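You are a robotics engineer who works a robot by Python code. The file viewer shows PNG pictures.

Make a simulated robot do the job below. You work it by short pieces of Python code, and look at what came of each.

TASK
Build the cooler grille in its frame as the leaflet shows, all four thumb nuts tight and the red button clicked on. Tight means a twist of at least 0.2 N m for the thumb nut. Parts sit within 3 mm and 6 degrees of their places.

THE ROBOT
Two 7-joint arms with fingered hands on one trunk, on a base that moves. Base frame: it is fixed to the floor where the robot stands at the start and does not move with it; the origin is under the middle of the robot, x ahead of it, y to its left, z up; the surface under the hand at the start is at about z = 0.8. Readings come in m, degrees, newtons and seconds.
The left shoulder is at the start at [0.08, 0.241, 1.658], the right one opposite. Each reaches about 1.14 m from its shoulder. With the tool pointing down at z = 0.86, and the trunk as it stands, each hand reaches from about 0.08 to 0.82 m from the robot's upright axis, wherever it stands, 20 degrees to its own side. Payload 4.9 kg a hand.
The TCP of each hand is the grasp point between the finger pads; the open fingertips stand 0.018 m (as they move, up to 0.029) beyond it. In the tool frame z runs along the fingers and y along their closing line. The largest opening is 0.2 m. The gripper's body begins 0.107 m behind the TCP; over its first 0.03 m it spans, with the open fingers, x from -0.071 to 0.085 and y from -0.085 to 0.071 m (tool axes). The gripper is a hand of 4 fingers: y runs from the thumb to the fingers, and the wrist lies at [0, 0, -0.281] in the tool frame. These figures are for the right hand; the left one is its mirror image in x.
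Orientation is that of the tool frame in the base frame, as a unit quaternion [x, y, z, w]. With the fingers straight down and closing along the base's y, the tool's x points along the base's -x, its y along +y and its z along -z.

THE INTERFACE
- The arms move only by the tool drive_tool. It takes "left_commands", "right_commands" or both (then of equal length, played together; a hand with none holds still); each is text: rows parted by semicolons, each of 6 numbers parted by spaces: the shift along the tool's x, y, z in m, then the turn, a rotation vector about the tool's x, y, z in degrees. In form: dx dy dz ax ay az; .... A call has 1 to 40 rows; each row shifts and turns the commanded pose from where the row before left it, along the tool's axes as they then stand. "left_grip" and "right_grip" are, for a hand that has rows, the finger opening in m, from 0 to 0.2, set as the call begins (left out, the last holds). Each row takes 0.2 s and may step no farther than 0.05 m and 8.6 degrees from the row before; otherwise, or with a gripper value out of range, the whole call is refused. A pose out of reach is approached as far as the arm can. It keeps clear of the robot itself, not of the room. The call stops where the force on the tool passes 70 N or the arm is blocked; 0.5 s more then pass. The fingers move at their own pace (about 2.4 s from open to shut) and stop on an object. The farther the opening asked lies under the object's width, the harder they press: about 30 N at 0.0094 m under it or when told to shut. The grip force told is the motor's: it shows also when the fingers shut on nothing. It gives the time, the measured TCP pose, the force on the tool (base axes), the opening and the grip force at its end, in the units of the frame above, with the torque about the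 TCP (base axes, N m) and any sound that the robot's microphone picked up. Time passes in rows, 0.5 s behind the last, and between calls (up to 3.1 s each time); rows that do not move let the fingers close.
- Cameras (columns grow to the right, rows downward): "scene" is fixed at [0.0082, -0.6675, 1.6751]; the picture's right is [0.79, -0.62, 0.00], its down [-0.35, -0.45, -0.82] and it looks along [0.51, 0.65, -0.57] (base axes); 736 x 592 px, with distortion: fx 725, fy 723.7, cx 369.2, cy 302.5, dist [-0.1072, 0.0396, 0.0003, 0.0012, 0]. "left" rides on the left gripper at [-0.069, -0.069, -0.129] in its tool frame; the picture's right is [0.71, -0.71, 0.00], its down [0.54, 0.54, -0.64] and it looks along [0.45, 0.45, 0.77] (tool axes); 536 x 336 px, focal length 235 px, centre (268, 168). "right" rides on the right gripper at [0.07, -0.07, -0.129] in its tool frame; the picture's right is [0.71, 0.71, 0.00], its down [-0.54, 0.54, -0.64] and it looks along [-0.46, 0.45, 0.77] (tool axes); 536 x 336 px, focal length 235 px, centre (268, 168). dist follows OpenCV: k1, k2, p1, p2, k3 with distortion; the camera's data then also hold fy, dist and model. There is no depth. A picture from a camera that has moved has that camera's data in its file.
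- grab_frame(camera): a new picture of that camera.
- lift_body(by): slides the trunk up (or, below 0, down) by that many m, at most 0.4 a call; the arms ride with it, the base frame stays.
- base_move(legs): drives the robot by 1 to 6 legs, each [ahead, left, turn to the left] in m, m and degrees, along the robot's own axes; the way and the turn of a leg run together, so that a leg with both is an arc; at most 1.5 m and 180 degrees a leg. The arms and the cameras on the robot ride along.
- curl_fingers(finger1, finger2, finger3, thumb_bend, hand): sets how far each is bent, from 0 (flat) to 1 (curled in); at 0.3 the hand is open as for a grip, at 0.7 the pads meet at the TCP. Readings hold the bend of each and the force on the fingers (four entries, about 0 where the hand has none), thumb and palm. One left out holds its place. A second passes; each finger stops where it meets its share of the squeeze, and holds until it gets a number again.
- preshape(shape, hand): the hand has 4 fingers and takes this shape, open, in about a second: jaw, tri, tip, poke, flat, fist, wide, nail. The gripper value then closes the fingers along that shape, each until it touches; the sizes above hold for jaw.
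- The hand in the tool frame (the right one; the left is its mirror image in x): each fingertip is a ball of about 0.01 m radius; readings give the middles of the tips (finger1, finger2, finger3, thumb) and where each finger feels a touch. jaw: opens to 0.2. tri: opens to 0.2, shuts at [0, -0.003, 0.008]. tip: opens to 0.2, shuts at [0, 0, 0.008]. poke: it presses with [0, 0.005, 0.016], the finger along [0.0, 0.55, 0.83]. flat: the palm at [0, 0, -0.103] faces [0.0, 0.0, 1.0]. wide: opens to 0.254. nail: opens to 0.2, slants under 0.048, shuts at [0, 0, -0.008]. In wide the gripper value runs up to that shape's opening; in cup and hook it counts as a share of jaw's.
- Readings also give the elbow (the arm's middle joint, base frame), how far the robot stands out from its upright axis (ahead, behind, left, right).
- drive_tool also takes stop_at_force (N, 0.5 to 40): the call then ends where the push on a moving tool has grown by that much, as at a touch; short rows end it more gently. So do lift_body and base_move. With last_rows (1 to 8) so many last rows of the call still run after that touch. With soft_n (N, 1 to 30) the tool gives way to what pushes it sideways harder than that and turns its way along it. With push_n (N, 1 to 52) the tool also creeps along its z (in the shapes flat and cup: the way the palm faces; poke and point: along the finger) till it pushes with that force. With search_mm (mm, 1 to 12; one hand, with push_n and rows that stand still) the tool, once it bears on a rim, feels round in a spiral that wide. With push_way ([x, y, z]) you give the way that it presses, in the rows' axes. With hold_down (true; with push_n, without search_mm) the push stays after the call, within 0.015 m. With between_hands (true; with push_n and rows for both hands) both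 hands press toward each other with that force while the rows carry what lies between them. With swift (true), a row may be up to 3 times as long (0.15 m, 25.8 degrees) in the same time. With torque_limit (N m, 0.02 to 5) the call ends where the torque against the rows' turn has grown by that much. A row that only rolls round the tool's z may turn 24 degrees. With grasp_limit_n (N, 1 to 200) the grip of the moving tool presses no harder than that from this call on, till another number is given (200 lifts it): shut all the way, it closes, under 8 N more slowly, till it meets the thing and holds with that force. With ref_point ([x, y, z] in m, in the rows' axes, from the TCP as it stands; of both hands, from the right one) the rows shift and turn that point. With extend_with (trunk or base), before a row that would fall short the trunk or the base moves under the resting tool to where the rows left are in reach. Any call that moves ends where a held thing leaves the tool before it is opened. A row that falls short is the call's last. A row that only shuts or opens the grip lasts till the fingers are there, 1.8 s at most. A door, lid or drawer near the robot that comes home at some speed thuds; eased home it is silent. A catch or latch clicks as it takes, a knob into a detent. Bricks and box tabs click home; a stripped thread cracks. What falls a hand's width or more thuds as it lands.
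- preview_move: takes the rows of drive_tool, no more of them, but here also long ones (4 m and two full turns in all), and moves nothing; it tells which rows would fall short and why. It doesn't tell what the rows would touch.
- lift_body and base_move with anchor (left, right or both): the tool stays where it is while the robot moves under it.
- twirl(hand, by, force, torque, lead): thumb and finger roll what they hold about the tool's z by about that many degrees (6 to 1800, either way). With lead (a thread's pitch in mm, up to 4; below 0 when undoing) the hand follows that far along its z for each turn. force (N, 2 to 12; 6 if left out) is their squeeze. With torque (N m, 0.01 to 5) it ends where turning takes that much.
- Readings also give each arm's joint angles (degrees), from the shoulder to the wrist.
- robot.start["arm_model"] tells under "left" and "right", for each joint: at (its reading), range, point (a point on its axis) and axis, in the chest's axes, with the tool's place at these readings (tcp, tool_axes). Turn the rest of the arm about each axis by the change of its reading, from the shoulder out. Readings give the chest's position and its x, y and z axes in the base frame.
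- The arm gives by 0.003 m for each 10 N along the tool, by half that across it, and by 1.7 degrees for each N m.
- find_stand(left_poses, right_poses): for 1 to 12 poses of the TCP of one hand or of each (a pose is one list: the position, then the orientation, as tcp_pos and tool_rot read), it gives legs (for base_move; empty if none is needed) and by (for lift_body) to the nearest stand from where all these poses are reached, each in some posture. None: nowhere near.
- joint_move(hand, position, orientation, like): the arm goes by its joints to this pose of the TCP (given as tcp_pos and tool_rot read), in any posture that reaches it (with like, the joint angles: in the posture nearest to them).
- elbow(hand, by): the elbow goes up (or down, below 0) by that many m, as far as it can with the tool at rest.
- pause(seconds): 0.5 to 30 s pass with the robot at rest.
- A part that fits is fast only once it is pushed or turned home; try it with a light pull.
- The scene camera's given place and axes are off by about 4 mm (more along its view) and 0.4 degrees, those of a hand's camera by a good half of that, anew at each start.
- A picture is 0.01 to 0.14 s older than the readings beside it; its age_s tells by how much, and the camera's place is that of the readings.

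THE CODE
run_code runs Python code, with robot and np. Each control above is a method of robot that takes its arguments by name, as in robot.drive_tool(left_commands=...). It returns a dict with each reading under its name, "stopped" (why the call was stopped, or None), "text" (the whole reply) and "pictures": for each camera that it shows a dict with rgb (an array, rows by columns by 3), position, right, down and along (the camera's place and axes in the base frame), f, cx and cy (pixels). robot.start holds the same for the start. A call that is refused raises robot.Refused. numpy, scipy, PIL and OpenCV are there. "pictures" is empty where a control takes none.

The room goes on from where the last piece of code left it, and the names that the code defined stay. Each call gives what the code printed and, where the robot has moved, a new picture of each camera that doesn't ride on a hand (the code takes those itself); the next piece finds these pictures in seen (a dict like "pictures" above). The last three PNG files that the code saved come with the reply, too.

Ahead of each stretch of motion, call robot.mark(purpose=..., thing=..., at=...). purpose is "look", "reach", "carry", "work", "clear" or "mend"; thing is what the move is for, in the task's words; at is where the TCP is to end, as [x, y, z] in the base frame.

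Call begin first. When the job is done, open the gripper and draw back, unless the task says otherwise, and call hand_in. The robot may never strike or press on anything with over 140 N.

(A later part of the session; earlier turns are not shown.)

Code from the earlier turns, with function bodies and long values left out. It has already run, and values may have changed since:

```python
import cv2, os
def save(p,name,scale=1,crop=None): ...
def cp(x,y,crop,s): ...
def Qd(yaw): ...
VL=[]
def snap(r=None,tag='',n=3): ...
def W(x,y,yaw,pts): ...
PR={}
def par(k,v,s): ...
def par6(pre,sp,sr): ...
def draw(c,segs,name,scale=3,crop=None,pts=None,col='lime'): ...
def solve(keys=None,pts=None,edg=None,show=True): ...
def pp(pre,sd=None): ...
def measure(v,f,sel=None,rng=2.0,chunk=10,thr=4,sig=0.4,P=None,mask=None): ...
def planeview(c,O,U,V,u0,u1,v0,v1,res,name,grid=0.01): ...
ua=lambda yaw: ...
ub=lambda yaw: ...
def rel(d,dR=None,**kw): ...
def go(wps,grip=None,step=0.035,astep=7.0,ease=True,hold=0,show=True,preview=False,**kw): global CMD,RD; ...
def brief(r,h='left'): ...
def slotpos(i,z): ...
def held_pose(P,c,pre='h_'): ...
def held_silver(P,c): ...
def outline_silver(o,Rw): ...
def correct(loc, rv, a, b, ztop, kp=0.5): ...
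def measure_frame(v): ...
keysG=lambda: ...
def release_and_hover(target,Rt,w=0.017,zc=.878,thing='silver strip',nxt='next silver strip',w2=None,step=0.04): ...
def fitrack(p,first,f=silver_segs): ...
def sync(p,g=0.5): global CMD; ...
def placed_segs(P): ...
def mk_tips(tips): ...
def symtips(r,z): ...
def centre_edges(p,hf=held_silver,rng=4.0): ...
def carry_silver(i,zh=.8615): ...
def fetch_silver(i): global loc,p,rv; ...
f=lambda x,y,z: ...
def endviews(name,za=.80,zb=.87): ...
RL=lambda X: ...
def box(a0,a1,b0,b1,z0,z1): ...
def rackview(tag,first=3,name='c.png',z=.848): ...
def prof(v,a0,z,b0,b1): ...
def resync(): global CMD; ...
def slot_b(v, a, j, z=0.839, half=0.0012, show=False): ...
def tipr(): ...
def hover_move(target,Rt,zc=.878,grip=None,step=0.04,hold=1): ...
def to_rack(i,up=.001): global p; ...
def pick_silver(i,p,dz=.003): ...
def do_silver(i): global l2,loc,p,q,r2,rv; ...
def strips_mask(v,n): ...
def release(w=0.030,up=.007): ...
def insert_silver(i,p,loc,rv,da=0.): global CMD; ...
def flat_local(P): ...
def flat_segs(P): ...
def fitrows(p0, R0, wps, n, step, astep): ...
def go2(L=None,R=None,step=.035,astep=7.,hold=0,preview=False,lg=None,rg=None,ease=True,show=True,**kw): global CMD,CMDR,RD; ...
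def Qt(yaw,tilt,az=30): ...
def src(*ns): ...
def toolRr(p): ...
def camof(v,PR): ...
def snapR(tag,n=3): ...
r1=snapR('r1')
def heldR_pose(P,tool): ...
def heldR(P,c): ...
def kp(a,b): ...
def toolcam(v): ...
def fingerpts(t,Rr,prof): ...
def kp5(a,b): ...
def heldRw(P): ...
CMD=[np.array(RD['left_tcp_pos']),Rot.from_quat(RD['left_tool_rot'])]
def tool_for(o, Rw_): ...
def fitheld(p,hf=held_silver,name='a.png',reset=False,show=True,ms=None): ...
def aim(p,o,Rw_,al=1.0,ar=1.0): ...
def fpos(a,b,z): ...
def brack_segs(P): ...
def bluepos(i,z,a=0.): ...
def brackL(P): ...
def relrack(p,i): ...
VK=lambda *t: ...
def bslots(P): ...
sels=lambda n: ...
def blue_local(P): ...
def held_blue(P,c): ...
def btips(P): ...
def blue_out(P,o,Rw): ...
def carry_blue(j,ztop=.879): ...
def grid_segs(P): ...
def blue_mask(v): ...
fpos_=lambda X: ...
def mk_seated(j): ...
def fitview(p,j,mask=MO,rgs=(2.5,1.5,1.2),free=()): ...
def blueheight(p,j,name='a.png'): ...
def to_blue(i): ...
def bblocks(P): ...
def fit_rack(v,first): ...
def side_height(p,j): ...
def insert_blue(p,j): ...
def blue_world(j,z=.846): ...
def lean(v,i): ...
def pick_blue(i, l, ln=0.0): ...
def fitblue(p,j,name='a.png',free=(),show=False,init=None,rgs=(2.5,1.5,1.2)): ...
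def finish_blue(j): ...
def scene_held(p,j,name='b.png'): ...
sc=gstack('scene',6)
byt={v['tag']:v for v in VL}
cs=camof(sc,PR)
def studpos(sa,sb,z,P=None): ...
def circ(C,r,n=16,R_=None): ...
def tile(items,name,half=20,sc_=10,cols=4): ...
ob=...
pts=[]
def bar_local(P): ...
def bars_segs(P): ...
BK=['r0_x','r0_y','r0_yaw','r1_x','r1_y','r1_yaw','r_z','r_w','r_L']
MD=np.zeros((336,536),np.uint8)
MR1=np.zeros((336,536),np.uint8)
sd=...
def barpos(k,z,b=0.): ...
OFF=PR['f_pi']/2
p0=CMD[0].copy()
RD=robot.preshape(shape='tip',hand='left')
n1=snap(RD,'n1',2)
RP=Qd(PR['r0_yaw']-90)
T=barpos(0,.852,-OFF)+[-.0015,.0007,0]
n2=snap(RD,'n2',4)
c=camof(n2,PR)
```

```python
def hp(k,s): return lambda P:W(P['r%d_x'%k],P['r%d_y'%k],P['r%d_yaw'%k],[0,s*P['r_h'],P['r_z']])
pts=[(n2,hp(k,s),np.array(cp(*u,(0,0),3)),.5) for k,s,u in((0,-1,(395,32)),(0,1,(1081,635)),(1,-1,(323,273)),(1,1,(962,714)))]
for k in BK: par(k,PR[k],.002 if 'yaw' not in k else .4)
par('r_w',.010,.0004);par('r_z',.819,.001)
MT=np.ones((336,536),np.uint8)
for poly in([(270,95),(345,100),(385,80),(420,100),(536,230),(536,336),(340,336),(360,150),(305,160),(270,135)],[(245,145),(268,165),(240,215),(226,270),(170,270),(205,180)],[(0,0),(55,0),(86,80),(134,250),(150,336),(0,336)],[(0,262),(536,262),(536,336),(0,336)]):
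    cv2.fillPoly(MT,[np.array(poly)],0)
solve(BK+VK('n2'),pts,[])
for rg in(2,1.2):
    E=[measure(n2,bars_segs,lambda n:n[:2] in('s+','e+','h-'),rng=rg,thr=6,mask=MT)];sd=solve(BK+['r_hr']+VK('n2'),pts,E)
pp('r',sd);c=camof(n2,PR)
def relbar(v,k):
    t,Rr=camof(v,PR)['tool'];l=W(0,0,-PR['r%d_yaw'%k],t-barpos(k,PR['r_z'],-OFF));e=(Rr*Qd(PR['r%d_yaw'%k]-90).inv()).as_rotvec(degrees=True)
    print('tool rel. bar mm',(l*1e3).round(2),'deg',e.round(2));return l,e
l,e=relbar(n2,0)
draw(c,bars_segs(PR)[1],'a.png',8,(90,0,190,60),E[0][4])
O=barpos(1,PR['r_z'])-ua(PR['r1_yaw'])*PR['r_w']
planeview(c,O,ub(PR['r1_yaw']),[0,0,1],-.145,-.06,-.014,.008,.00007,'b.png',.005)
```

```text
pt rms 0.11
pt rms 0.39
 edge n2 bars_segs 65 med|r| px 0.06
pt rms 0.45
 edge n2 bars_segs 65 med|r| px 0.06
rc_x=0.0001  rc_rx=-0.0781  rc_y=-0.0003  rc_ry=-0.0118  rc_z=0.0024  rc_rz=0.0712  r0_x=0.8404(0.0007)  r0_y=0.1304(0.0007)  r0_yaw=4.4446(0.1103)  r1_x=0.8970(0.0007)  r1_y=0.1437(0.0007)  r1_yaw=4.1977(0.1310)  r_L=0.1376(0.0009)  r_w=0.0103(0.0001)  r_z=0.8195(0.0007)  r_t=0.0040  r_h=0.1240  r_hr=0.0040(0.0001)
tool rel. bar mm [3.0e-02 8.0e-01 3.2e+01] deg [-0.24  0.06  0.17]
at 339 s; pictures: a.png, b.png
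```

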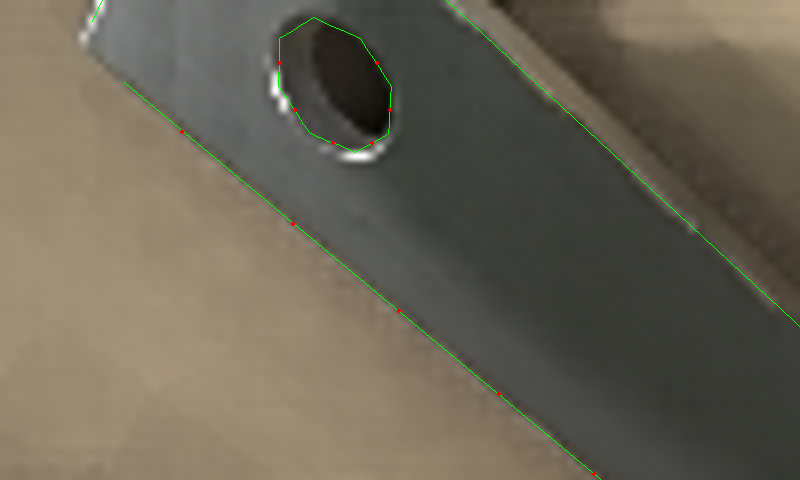

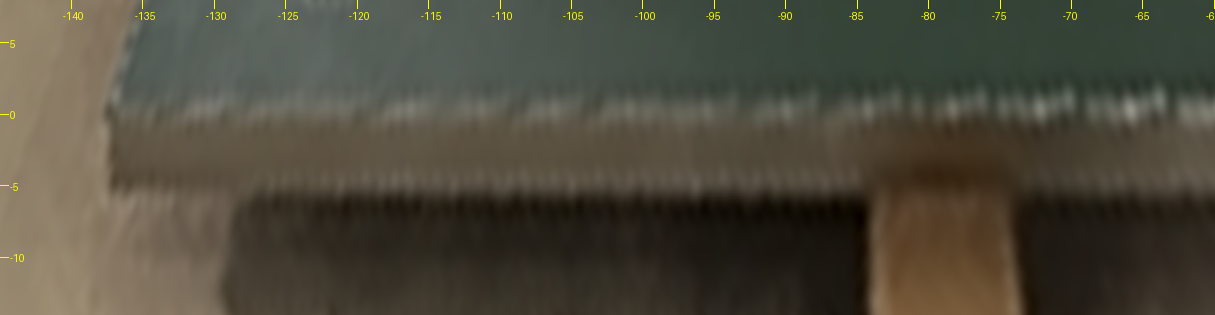

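```python
par('r_t',.006,.0003)
T=CMD[0]+W(0,0,PR['r0_yaw'],[0,-.0005,0])
go([(np.r_[T[:2],.838],CMD[1]),(np.r_[T[:2],.823],CMD[1])],step=.004,ease=False,grip=.038,stop_at_force=3)
n3=snap(RD,'n3',3)
def fit_bars(v,ks):
    par6('v'+v['tag']+'_',.001,.1)
    for rg in(3,2,1.2):
        E=[measure(v,bars_segs,lambda n:n[:2] in('s+','e+','h-') and int(n[2]) in ks,rng=rg,thr=6,mask=MT)];solve(VK(v['tag']),[],E,show=False)
    return E
E=fit_bars(n3,(0,1));relbar(n3,0);draw(camof(n3,PR),bars_segs(PR)[1],'a.png',3,(0,0,536,300),E[0][4])
```

```text
t 341.6 STOPPED pos [0.84, 0.1139, 0.8283] F [0.5, 0.0, 1.0] T [-0.01, 0.01, 0.02] w 0.0383 gf 0.1 ff [0.0, 0.6, 0.1, 0.1, 0.1]
   q [-28.3, 30.4, 53.8, 75.5, -23.9, -94.2, -5.7] tips [[-145.9, 1.2, -13.3], [-0.2, 29.3, 8.1], [146.0, 0.1, -12.4], [-0.5, -28.7, 7.8]]
   >> left_touch: [-, [0.0009, 0.0265, 0.0208], -, -]
   >> stopped in row 8 (left hand): the force on the tool changed by as much as was asked; the commanded pose now lies on the row's line, as far along as the tool got
   err mm [ 0.9 -1.5  0. ] deg [-0.25  0.07  0.22]
tool rel. bar mm [-0.28  0.13  8.25] deg [-0.2   0.09  0.17]
at 342 s; pictures: scene, a.png
```

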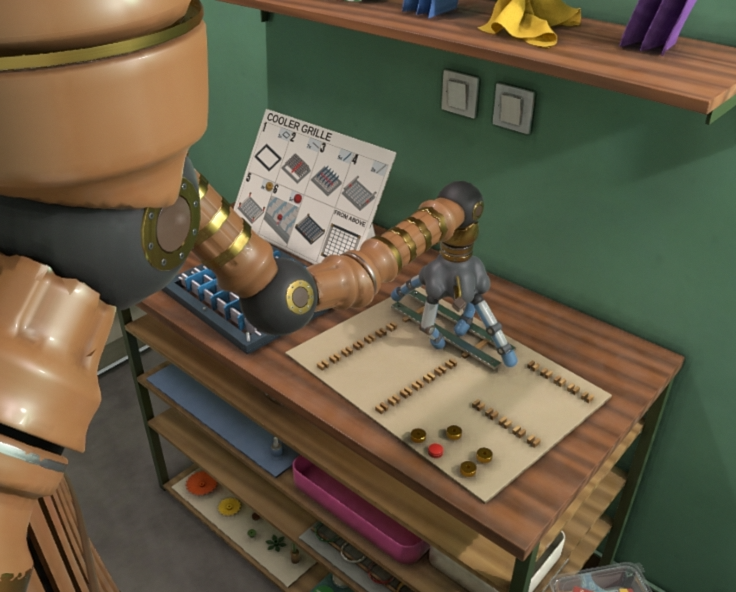

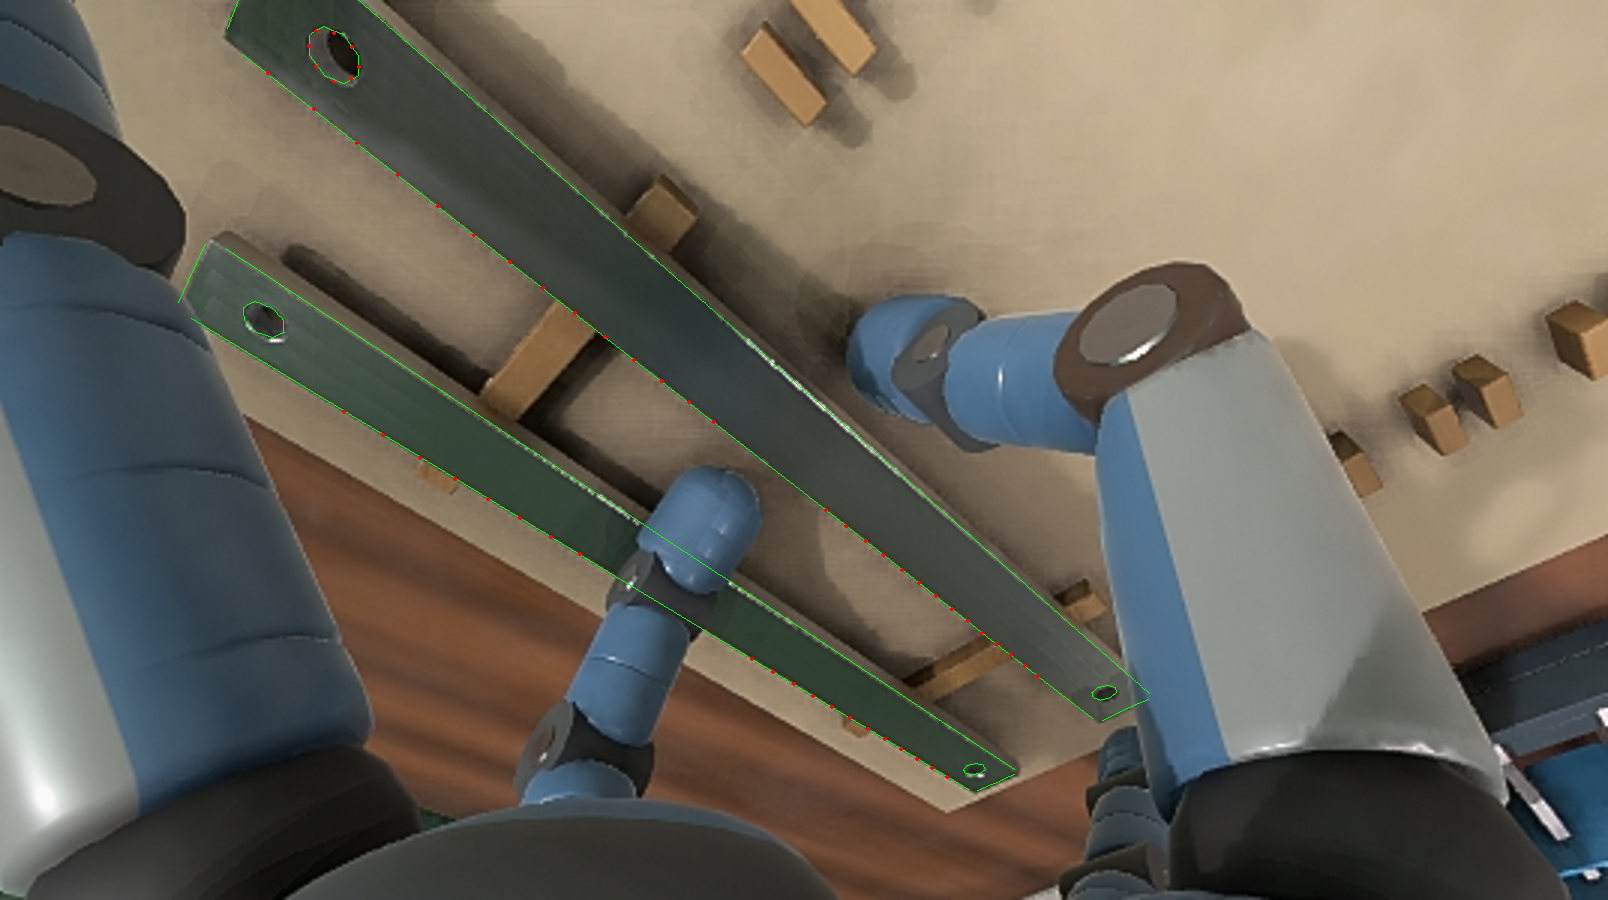

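```python
go([(CMD[0]+[0,0,-.0015],CMD[1])],step=.0005,ease=False,hold=3,grip=0.,grasp_limit_n=7)
n4=snap(RD,'n4',3);E=fit_bars(n4,(1,));relbar(n4,0);draw(camof(n4,PR),bars_segs(PR)[1],'a.png',3,(0,0,536,300),E[0][4])
```

```text
t 343.7  pos [0.8395, 0.1143, 0.8282] F [-0.5, -0.5, 2.5] T [0.13, 0.03, 0.01] w 0.0174 gf 7.0 ff [3.4, 5.9, 3.1, 5.7, 0.0]
   q [-28.2, 30.5, 53.7, 75.4, -24.1, -94.2, -5.6] tips [[-127.8, 0.6, 0.6], [0.1, 17.7, 8.0], [129.4, -0.2, -0.6], [0.7, -17.4, 8.1]]
   >> left_touch: [[-0.1233, 0.0, 0.006], [-0.0003, 0.0115, 0.0083], [0.1301, -0.0006, 0.0074], [-0.0008, -0.0096, 0.0078]]
   err mm [ 0.4 -1.1  1.4] deg [-0.01  0.16  0.22]
tool rel. bar mm [-1.57  0.16  8.5 ] deg [-0.04  0.15  0.19]
at 344 s; pictures: scene, a.png
```

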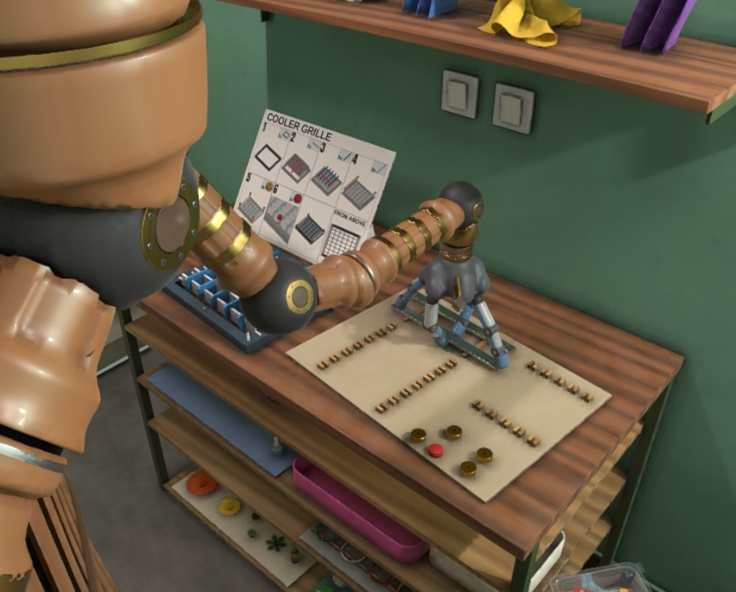

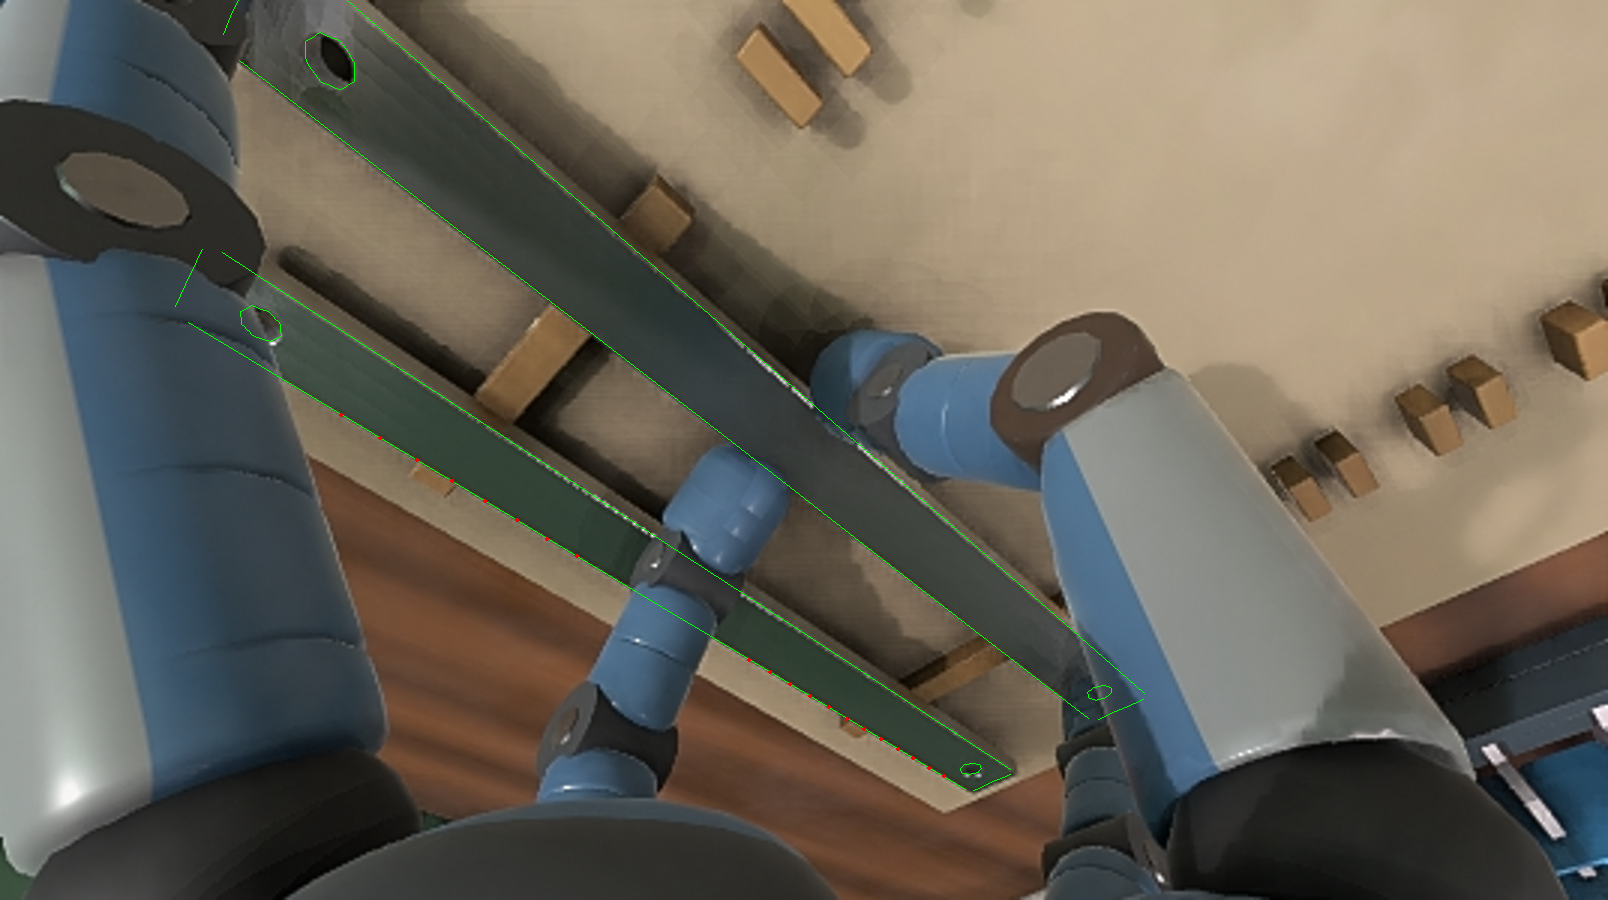

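```python
print(RD['left_bend'])
RD=robot.curl_fingers(finger1=0.0,finger3=0.0,hand='left');brief(RD);print(RD['left_bend'],RD['left_shape'])
n5=snap(RD,'n5',3);E=fit_bars(n5,(1,));relbar(n5,0);draw(camof(n5,PR),bars_segs(PR)[1],'a.png',3,(0,0,536,300),E[0][4])
```

```text
[0.18, 0.67, 0.16, 0.67]
t 344.6  pos [0.8399, 0.1144, 0.8278] F [-0.2, -0.2, 2.4] T [-0.01, 0.08, 0.04] w 0.1218 gf 7.7 ff [0.0, 5.9, 0.0, 9.3, 0.0]
   q [-28.0, 30.6, 53.7, 75.1, -24.1, -94.2, -5.7] tips [[-134.2, -0.3, -4.3], [0.1, 17.7, 8.0], [137.8, -0.2, -7.0], [-0.2, -18.1, 8.4]]
   >> left_touch: [-, [0.0, 0.0111, 0.0087], -, [0.0001, -0.0143, 0.0117]]
[0.12, 0.67, 0.11, 0.67] fingers
tool rel. bar mm [-0.64  0.62  7.92] deg [-0.22  0.16  0.19]
at 345 s; pictures: scene, a.png
```

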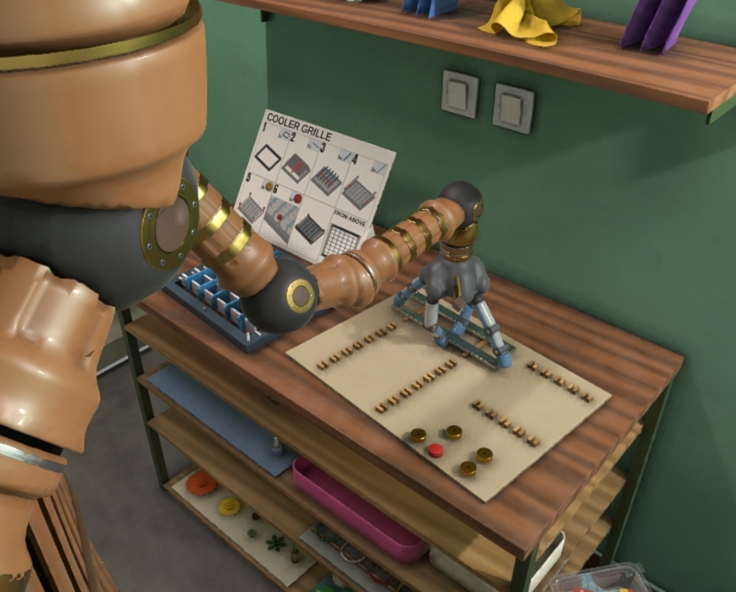

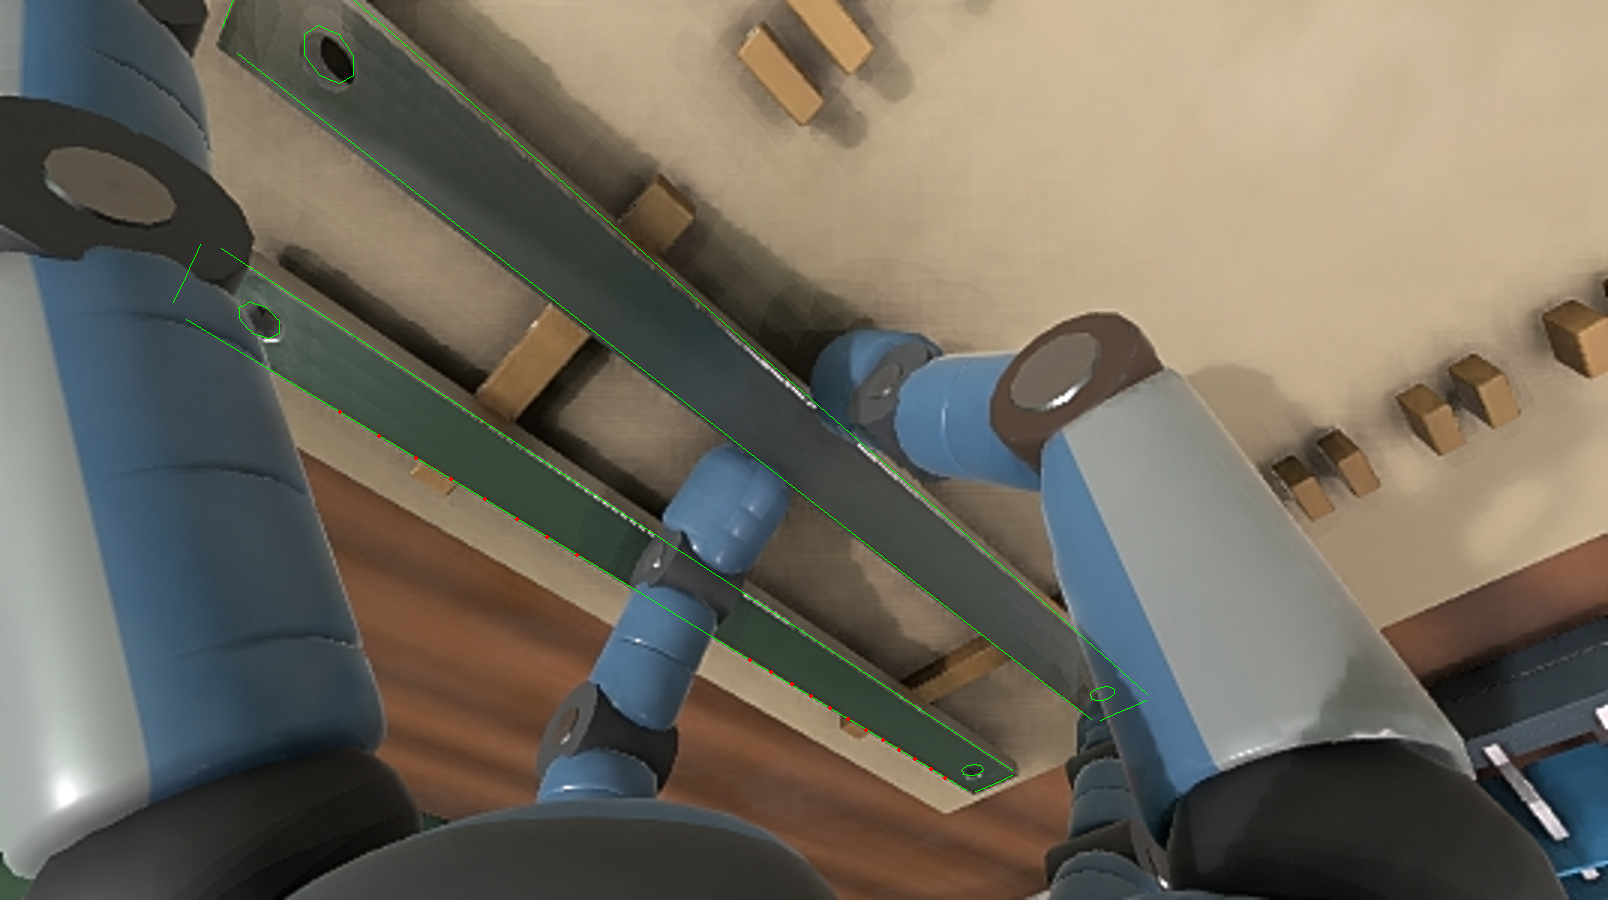

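```python
robot.mark(purpose='carry',thing='clamp bar 1',at=[float(x) for x in fpos(-OFF,PR['t_b'],.84)])
go([(CMD[0]+[0,0,.003],CMD[1]),(CMD[0]+[0,0,.018],CMD[1])],step=.003,ease=False,hold=2,grasp_limit_n=11);print(RD['left_bend'],RD.get('left_mean force'))
n6=snap(RD,'n6',3);par6('vn6_',.001,.1);save(n6,'a.png',3,(0,0,536,300))
```

```text
t 346.7  pos [0.8407, 0.1151, 0.8423] F [0.4, -0.6, -0.9] T [-0.02, -0.03, 0.01] w 0.1256 gf 5.2 ff [0.0, 5.1, 0.0, 5.1, 0.0]
   q [-28.4, 30.7, 53.4, 77.5, -24.0, -96.3, -6.0] tips [[-137.8, 0.3, -7.0], [0.1, 18.2, 6.7], [139.2, -0.1, -7.7], [-0.2, -18.6, 8.2]]
   >> left_touch: [-, [0.0001, 0.0102, 0.0081], -, [-0.0003, -0.0103, 0.0074]]
   err mm [ 1.6 -0.3 -2.5] deg [-0.25  0.07  0.22]
[0.1, 0.67, 0.08, 0.66] [-0.03, 0.27, -1.15]
at 347 s; pictures: scene, a.png
```

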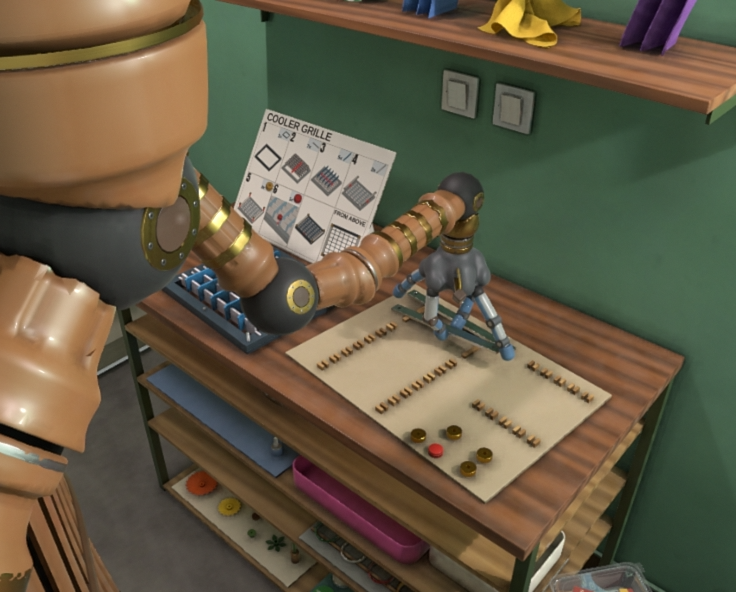

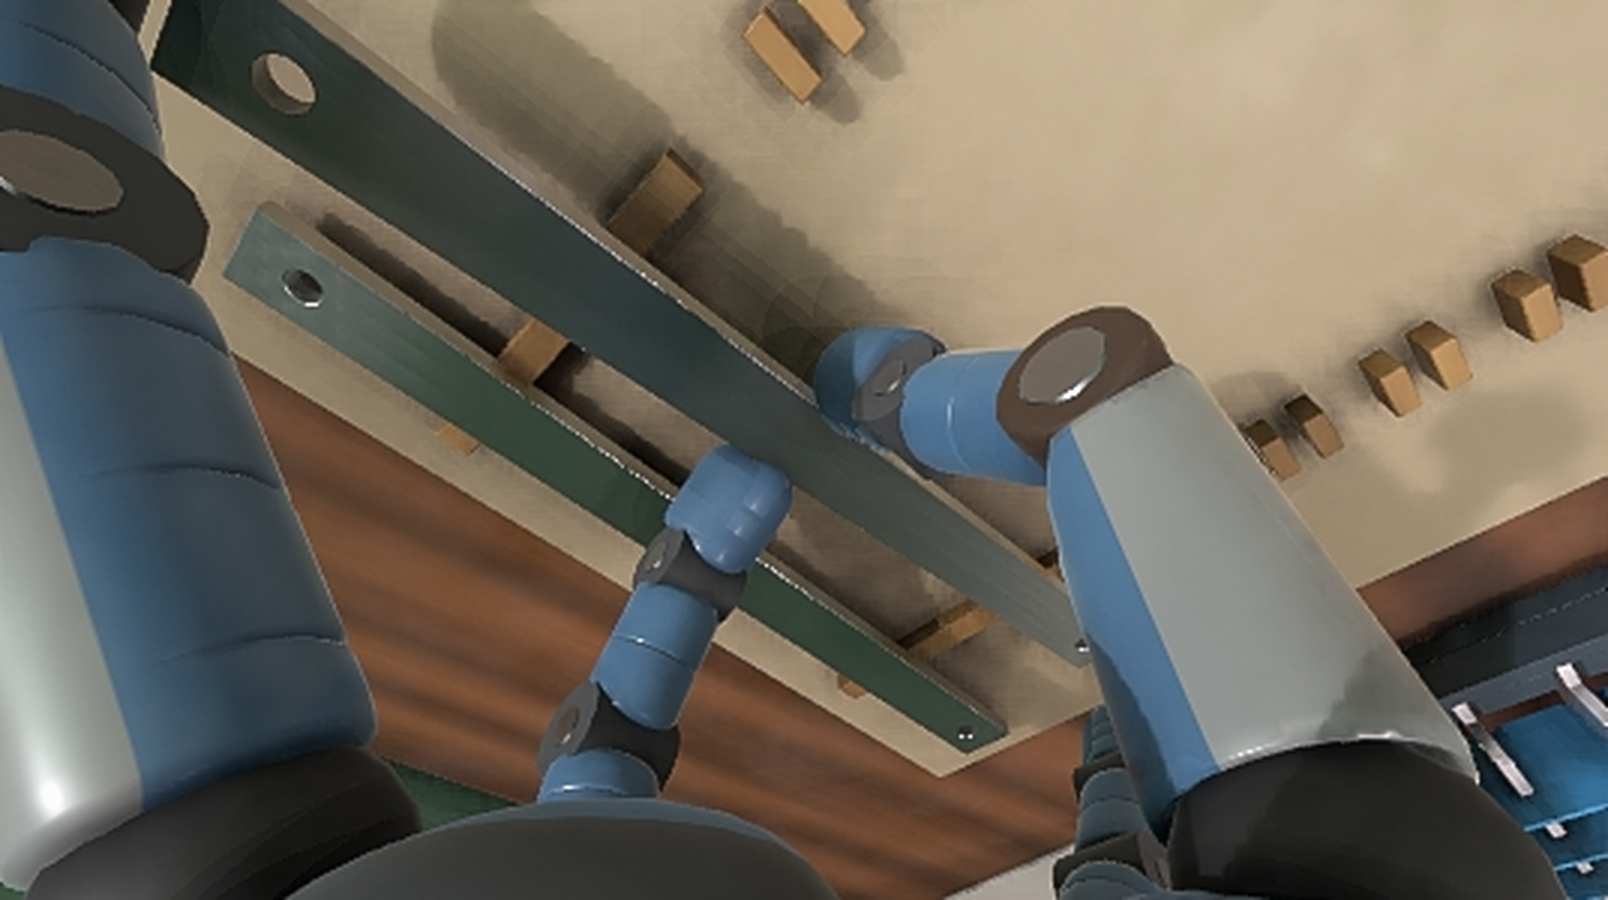

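```python
robot.mark(purpose='mend',thing='clamp bar 1',at=[float(x) for x in CMD[0]-[0,0,.018]])
go([(CMD[0]-[0,0,.018],CMD[1])],step=.004,ease=False,stop_at_force=4)
RD=robot.curl_fingers(finger1=0.165,finger2=0.72,thumb_bend=0.72,hand='left');brief(RD);print(RD['left_bend'])
n7=snap(RD,'n7',3);E=fit_bars(n7,(1,));relbar(n7,0);draw(camof(n7,PR),bars_segs(PR)[1],'a.png',3,(0,0,536,300),E[0][4])
```

```text
t 348.2  pos [0.8411, 0.1134, 0.8277] F [0.0, 0.9, 1.6] T [0.03, 0.04, -0.03] w 0.1255 gf 6.4 ff [0.0, 5.6, 0.0, 8.0, 0.0]
   q [-27.9, 30.4, 53.3, 75.3, -23.8, -94.2, -5.6] tips [[-137.8, 0.3, -7.0], [0.1, 18.2, 6.7], [139.2, -0.1, -7.7], [-0.1, -18.0, 8.3]]
   >> left_touch: [-, [0.0003, 0.0098, 0.0077], -, [-0.0002, -0.0127, 0.0113]]
   err mm [ 2.  -2.   0.9] deg [-0.25  0.07  0.22]
t 349.1  pos [0.841, 0.1143, 0.8271] F [-2.5, -0.2, 5.0] T [0.02, 0.05, -0.03] w 0.1231 gf 6.1 ff [0.1, 5.0, 0.0, 7.7, 0.0]
   q [-27.9, 30.5, 53.3, 75.3, -23.8, -94.3, -5.6] tips [[-135.8, 0.9, -5.8], [0.9, 18.6, 9.0], [139.2, -0.1, -7.7], [1.1, -16.9, 9.5]]
   >> left_touch: [-, [0.0003, 0.0111, 0.0108], -, [0.0002, -0.0125, 0.013]]
[0.12, 0.66, 0.08, 0.68]
tool rel. bar mm [-0.03  0.39  8.68] deg [-0.2   0.06  0.14]
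at 349 s; pictures: scene, a.png
```

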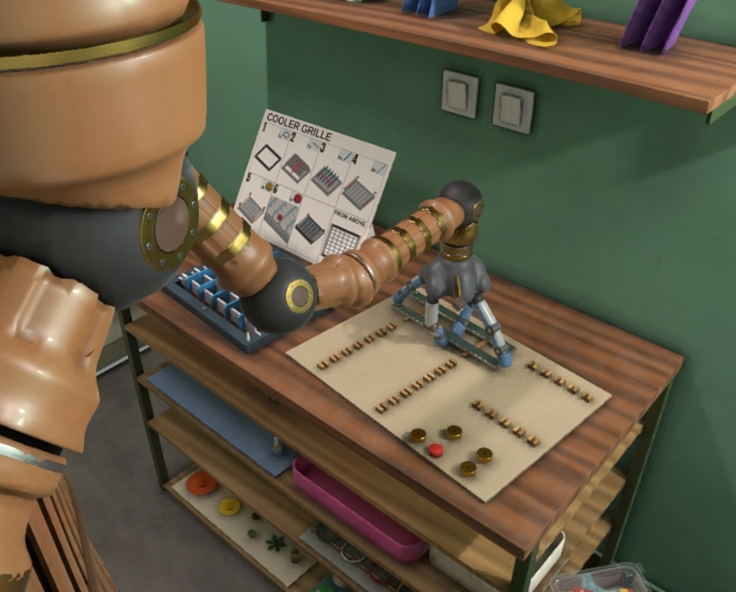

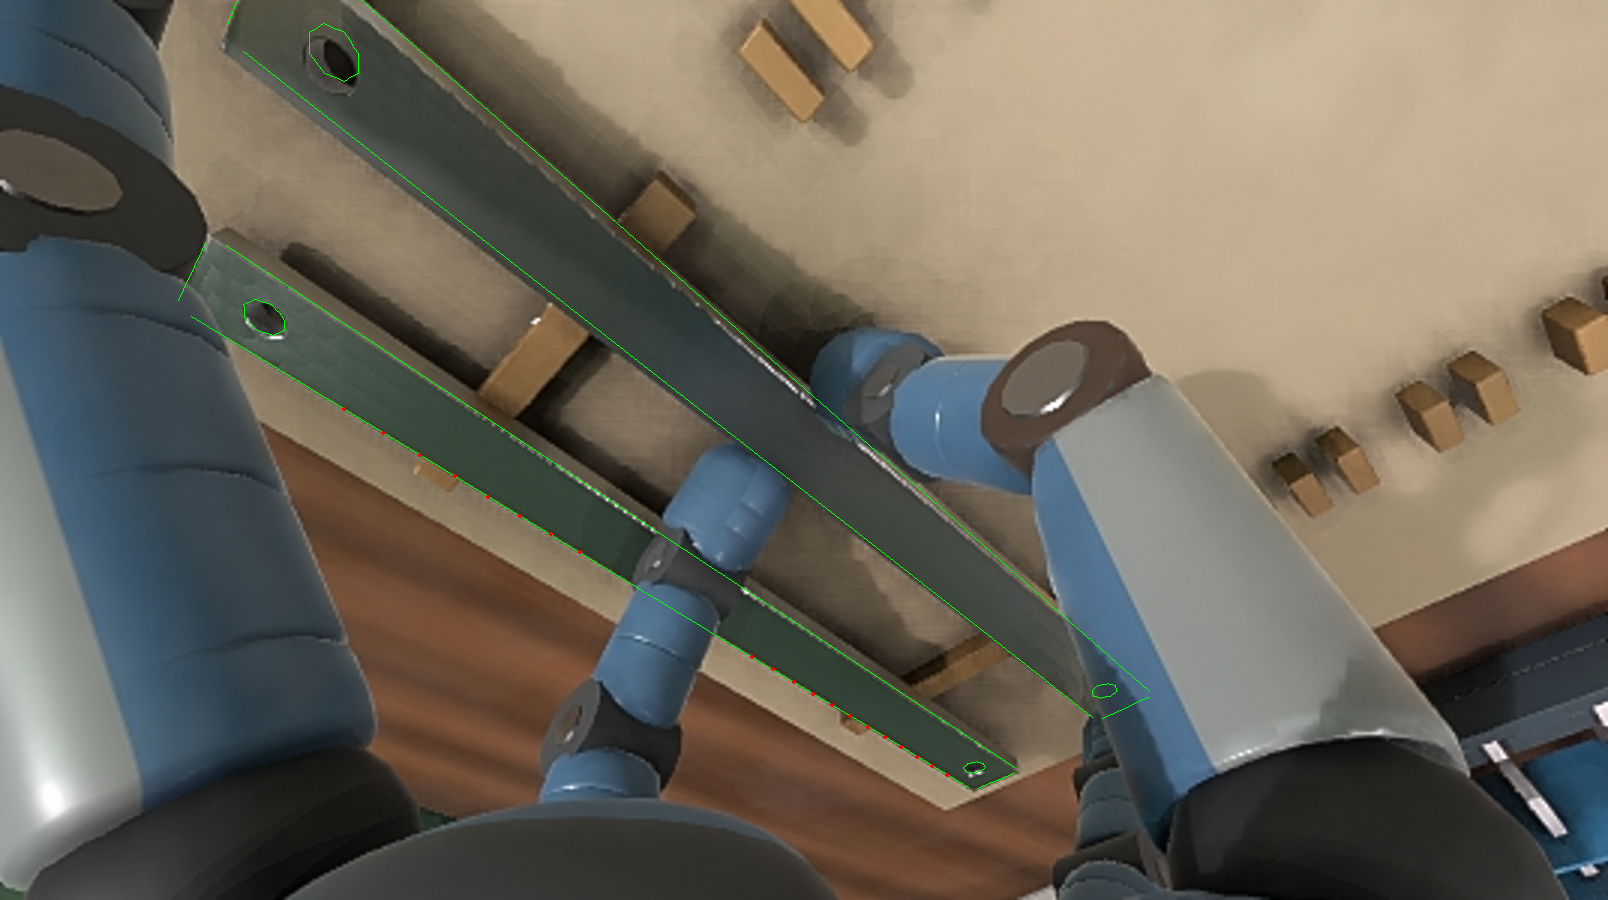

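```python
RD=robot.curl_fingers(finger1=0.21,finger2=0.85,thumb_bend=0.85,hand='left');brief(RD);print(RD['left_bend'])
n8=snap(RD,'n8',3);E=fit_bars(n8,(1,));relbar(n8,0);draw(camof(n8,PR),bars_segs(PR)[1],'a.png',3,(0,0,536,300),E[0][4])
```

```text
t 350.0  pos [0.8412, 0.1139, 0.8266] F [-1.1, -0.3, 3.6] T [-0.02, -0.02, 0.0] w 0.114 gf 10.2 ff [0.2, 11.5, 0.0, 8.3, 0.0]
   q [-27.9, 30.4, 53.3, 75.4, -23.7, -94.2, -5.5] tips [[-128.2, -0.3, -1.0], [0.0, 19.4, 9.2], [139.2, -0.1, -7.7], [-0.2, -16.7, 7.7]]
   >> left_touch: [-, [0.0005, 0.0149, 0.0122], -, [0.0005, -0.0082, 0.0079]]
[0.18, 0.66, 0.08, 0.68]
tool rel. bar mm [0.57 0.2  7.77] deg [-0.19 -0.02  0.18]
at 350 s; pictures: scene, a.png
```

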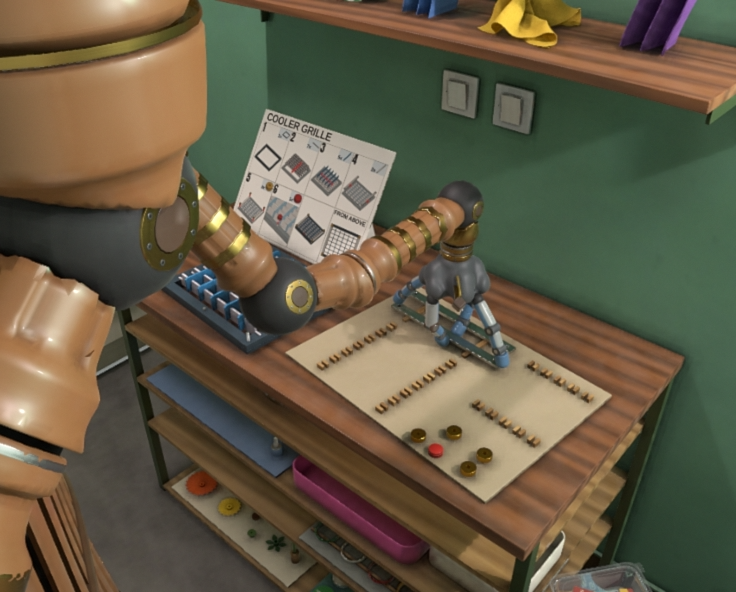

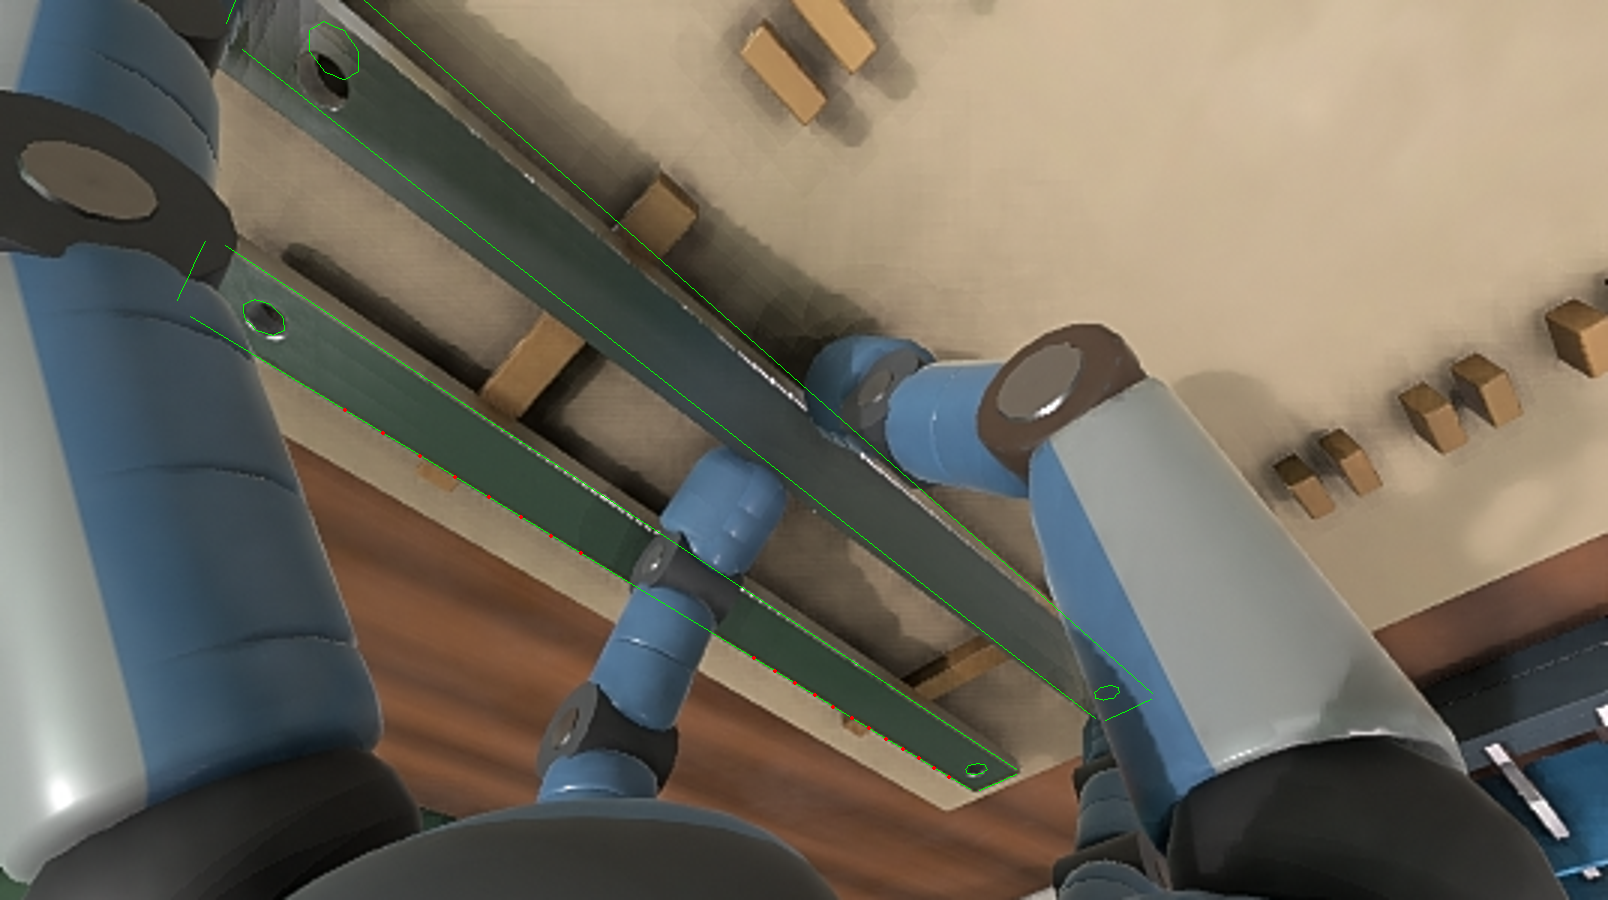

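```python
robot.mark(purpose='carry',thing='clamp bar 1',at=[float(x) for x in fpos(-OFF,PR['t_b'],.84)])
go([(CMD[0]+[0,0,.003],CMD[1]),(CMD[0]+[0,0,.021],CMD[1])],step=.003,ease=False,hold=2);print(RD['left_bend'],RD.get('left_mean force'))
n9=snap(RD,'n9',3);par6('vn9_',.001,.1);save(n9,'a.png',3,(0,0,536,300))
```

```text
t 352.1  pos [0.8407, 0.1127, 0.8463] F [-0.3, -0.8, -0.9] T [-0.03, 0.0, 0.03] w 0.111 gf 7.0 ff [0.1, 6.7, 0.0, 6.6, 0.0]
   q [-28.3, 30.5, 52.9, 77.9, -23.8, -96.9, -5.9] tips [[-125.2, 0.3, 0.5], [0.9, 21.6, 10.5], [139.2, -0.1, -7.7], [-0.2, -13.9, 6.8]]
   >> left_touch: [-, [0.0004, 0.0144, 0.0086], -, [-0.0001, -0.006, 0.0082]]
   err mm [ 1.6 -2.7 -1.5] deg [-0.25  0.07  0.22]
[0.2, 0.65, 0.08, 0.68] [0.0, 0.15, -0.51]
at 352 s; pictures: scene, a.png
```

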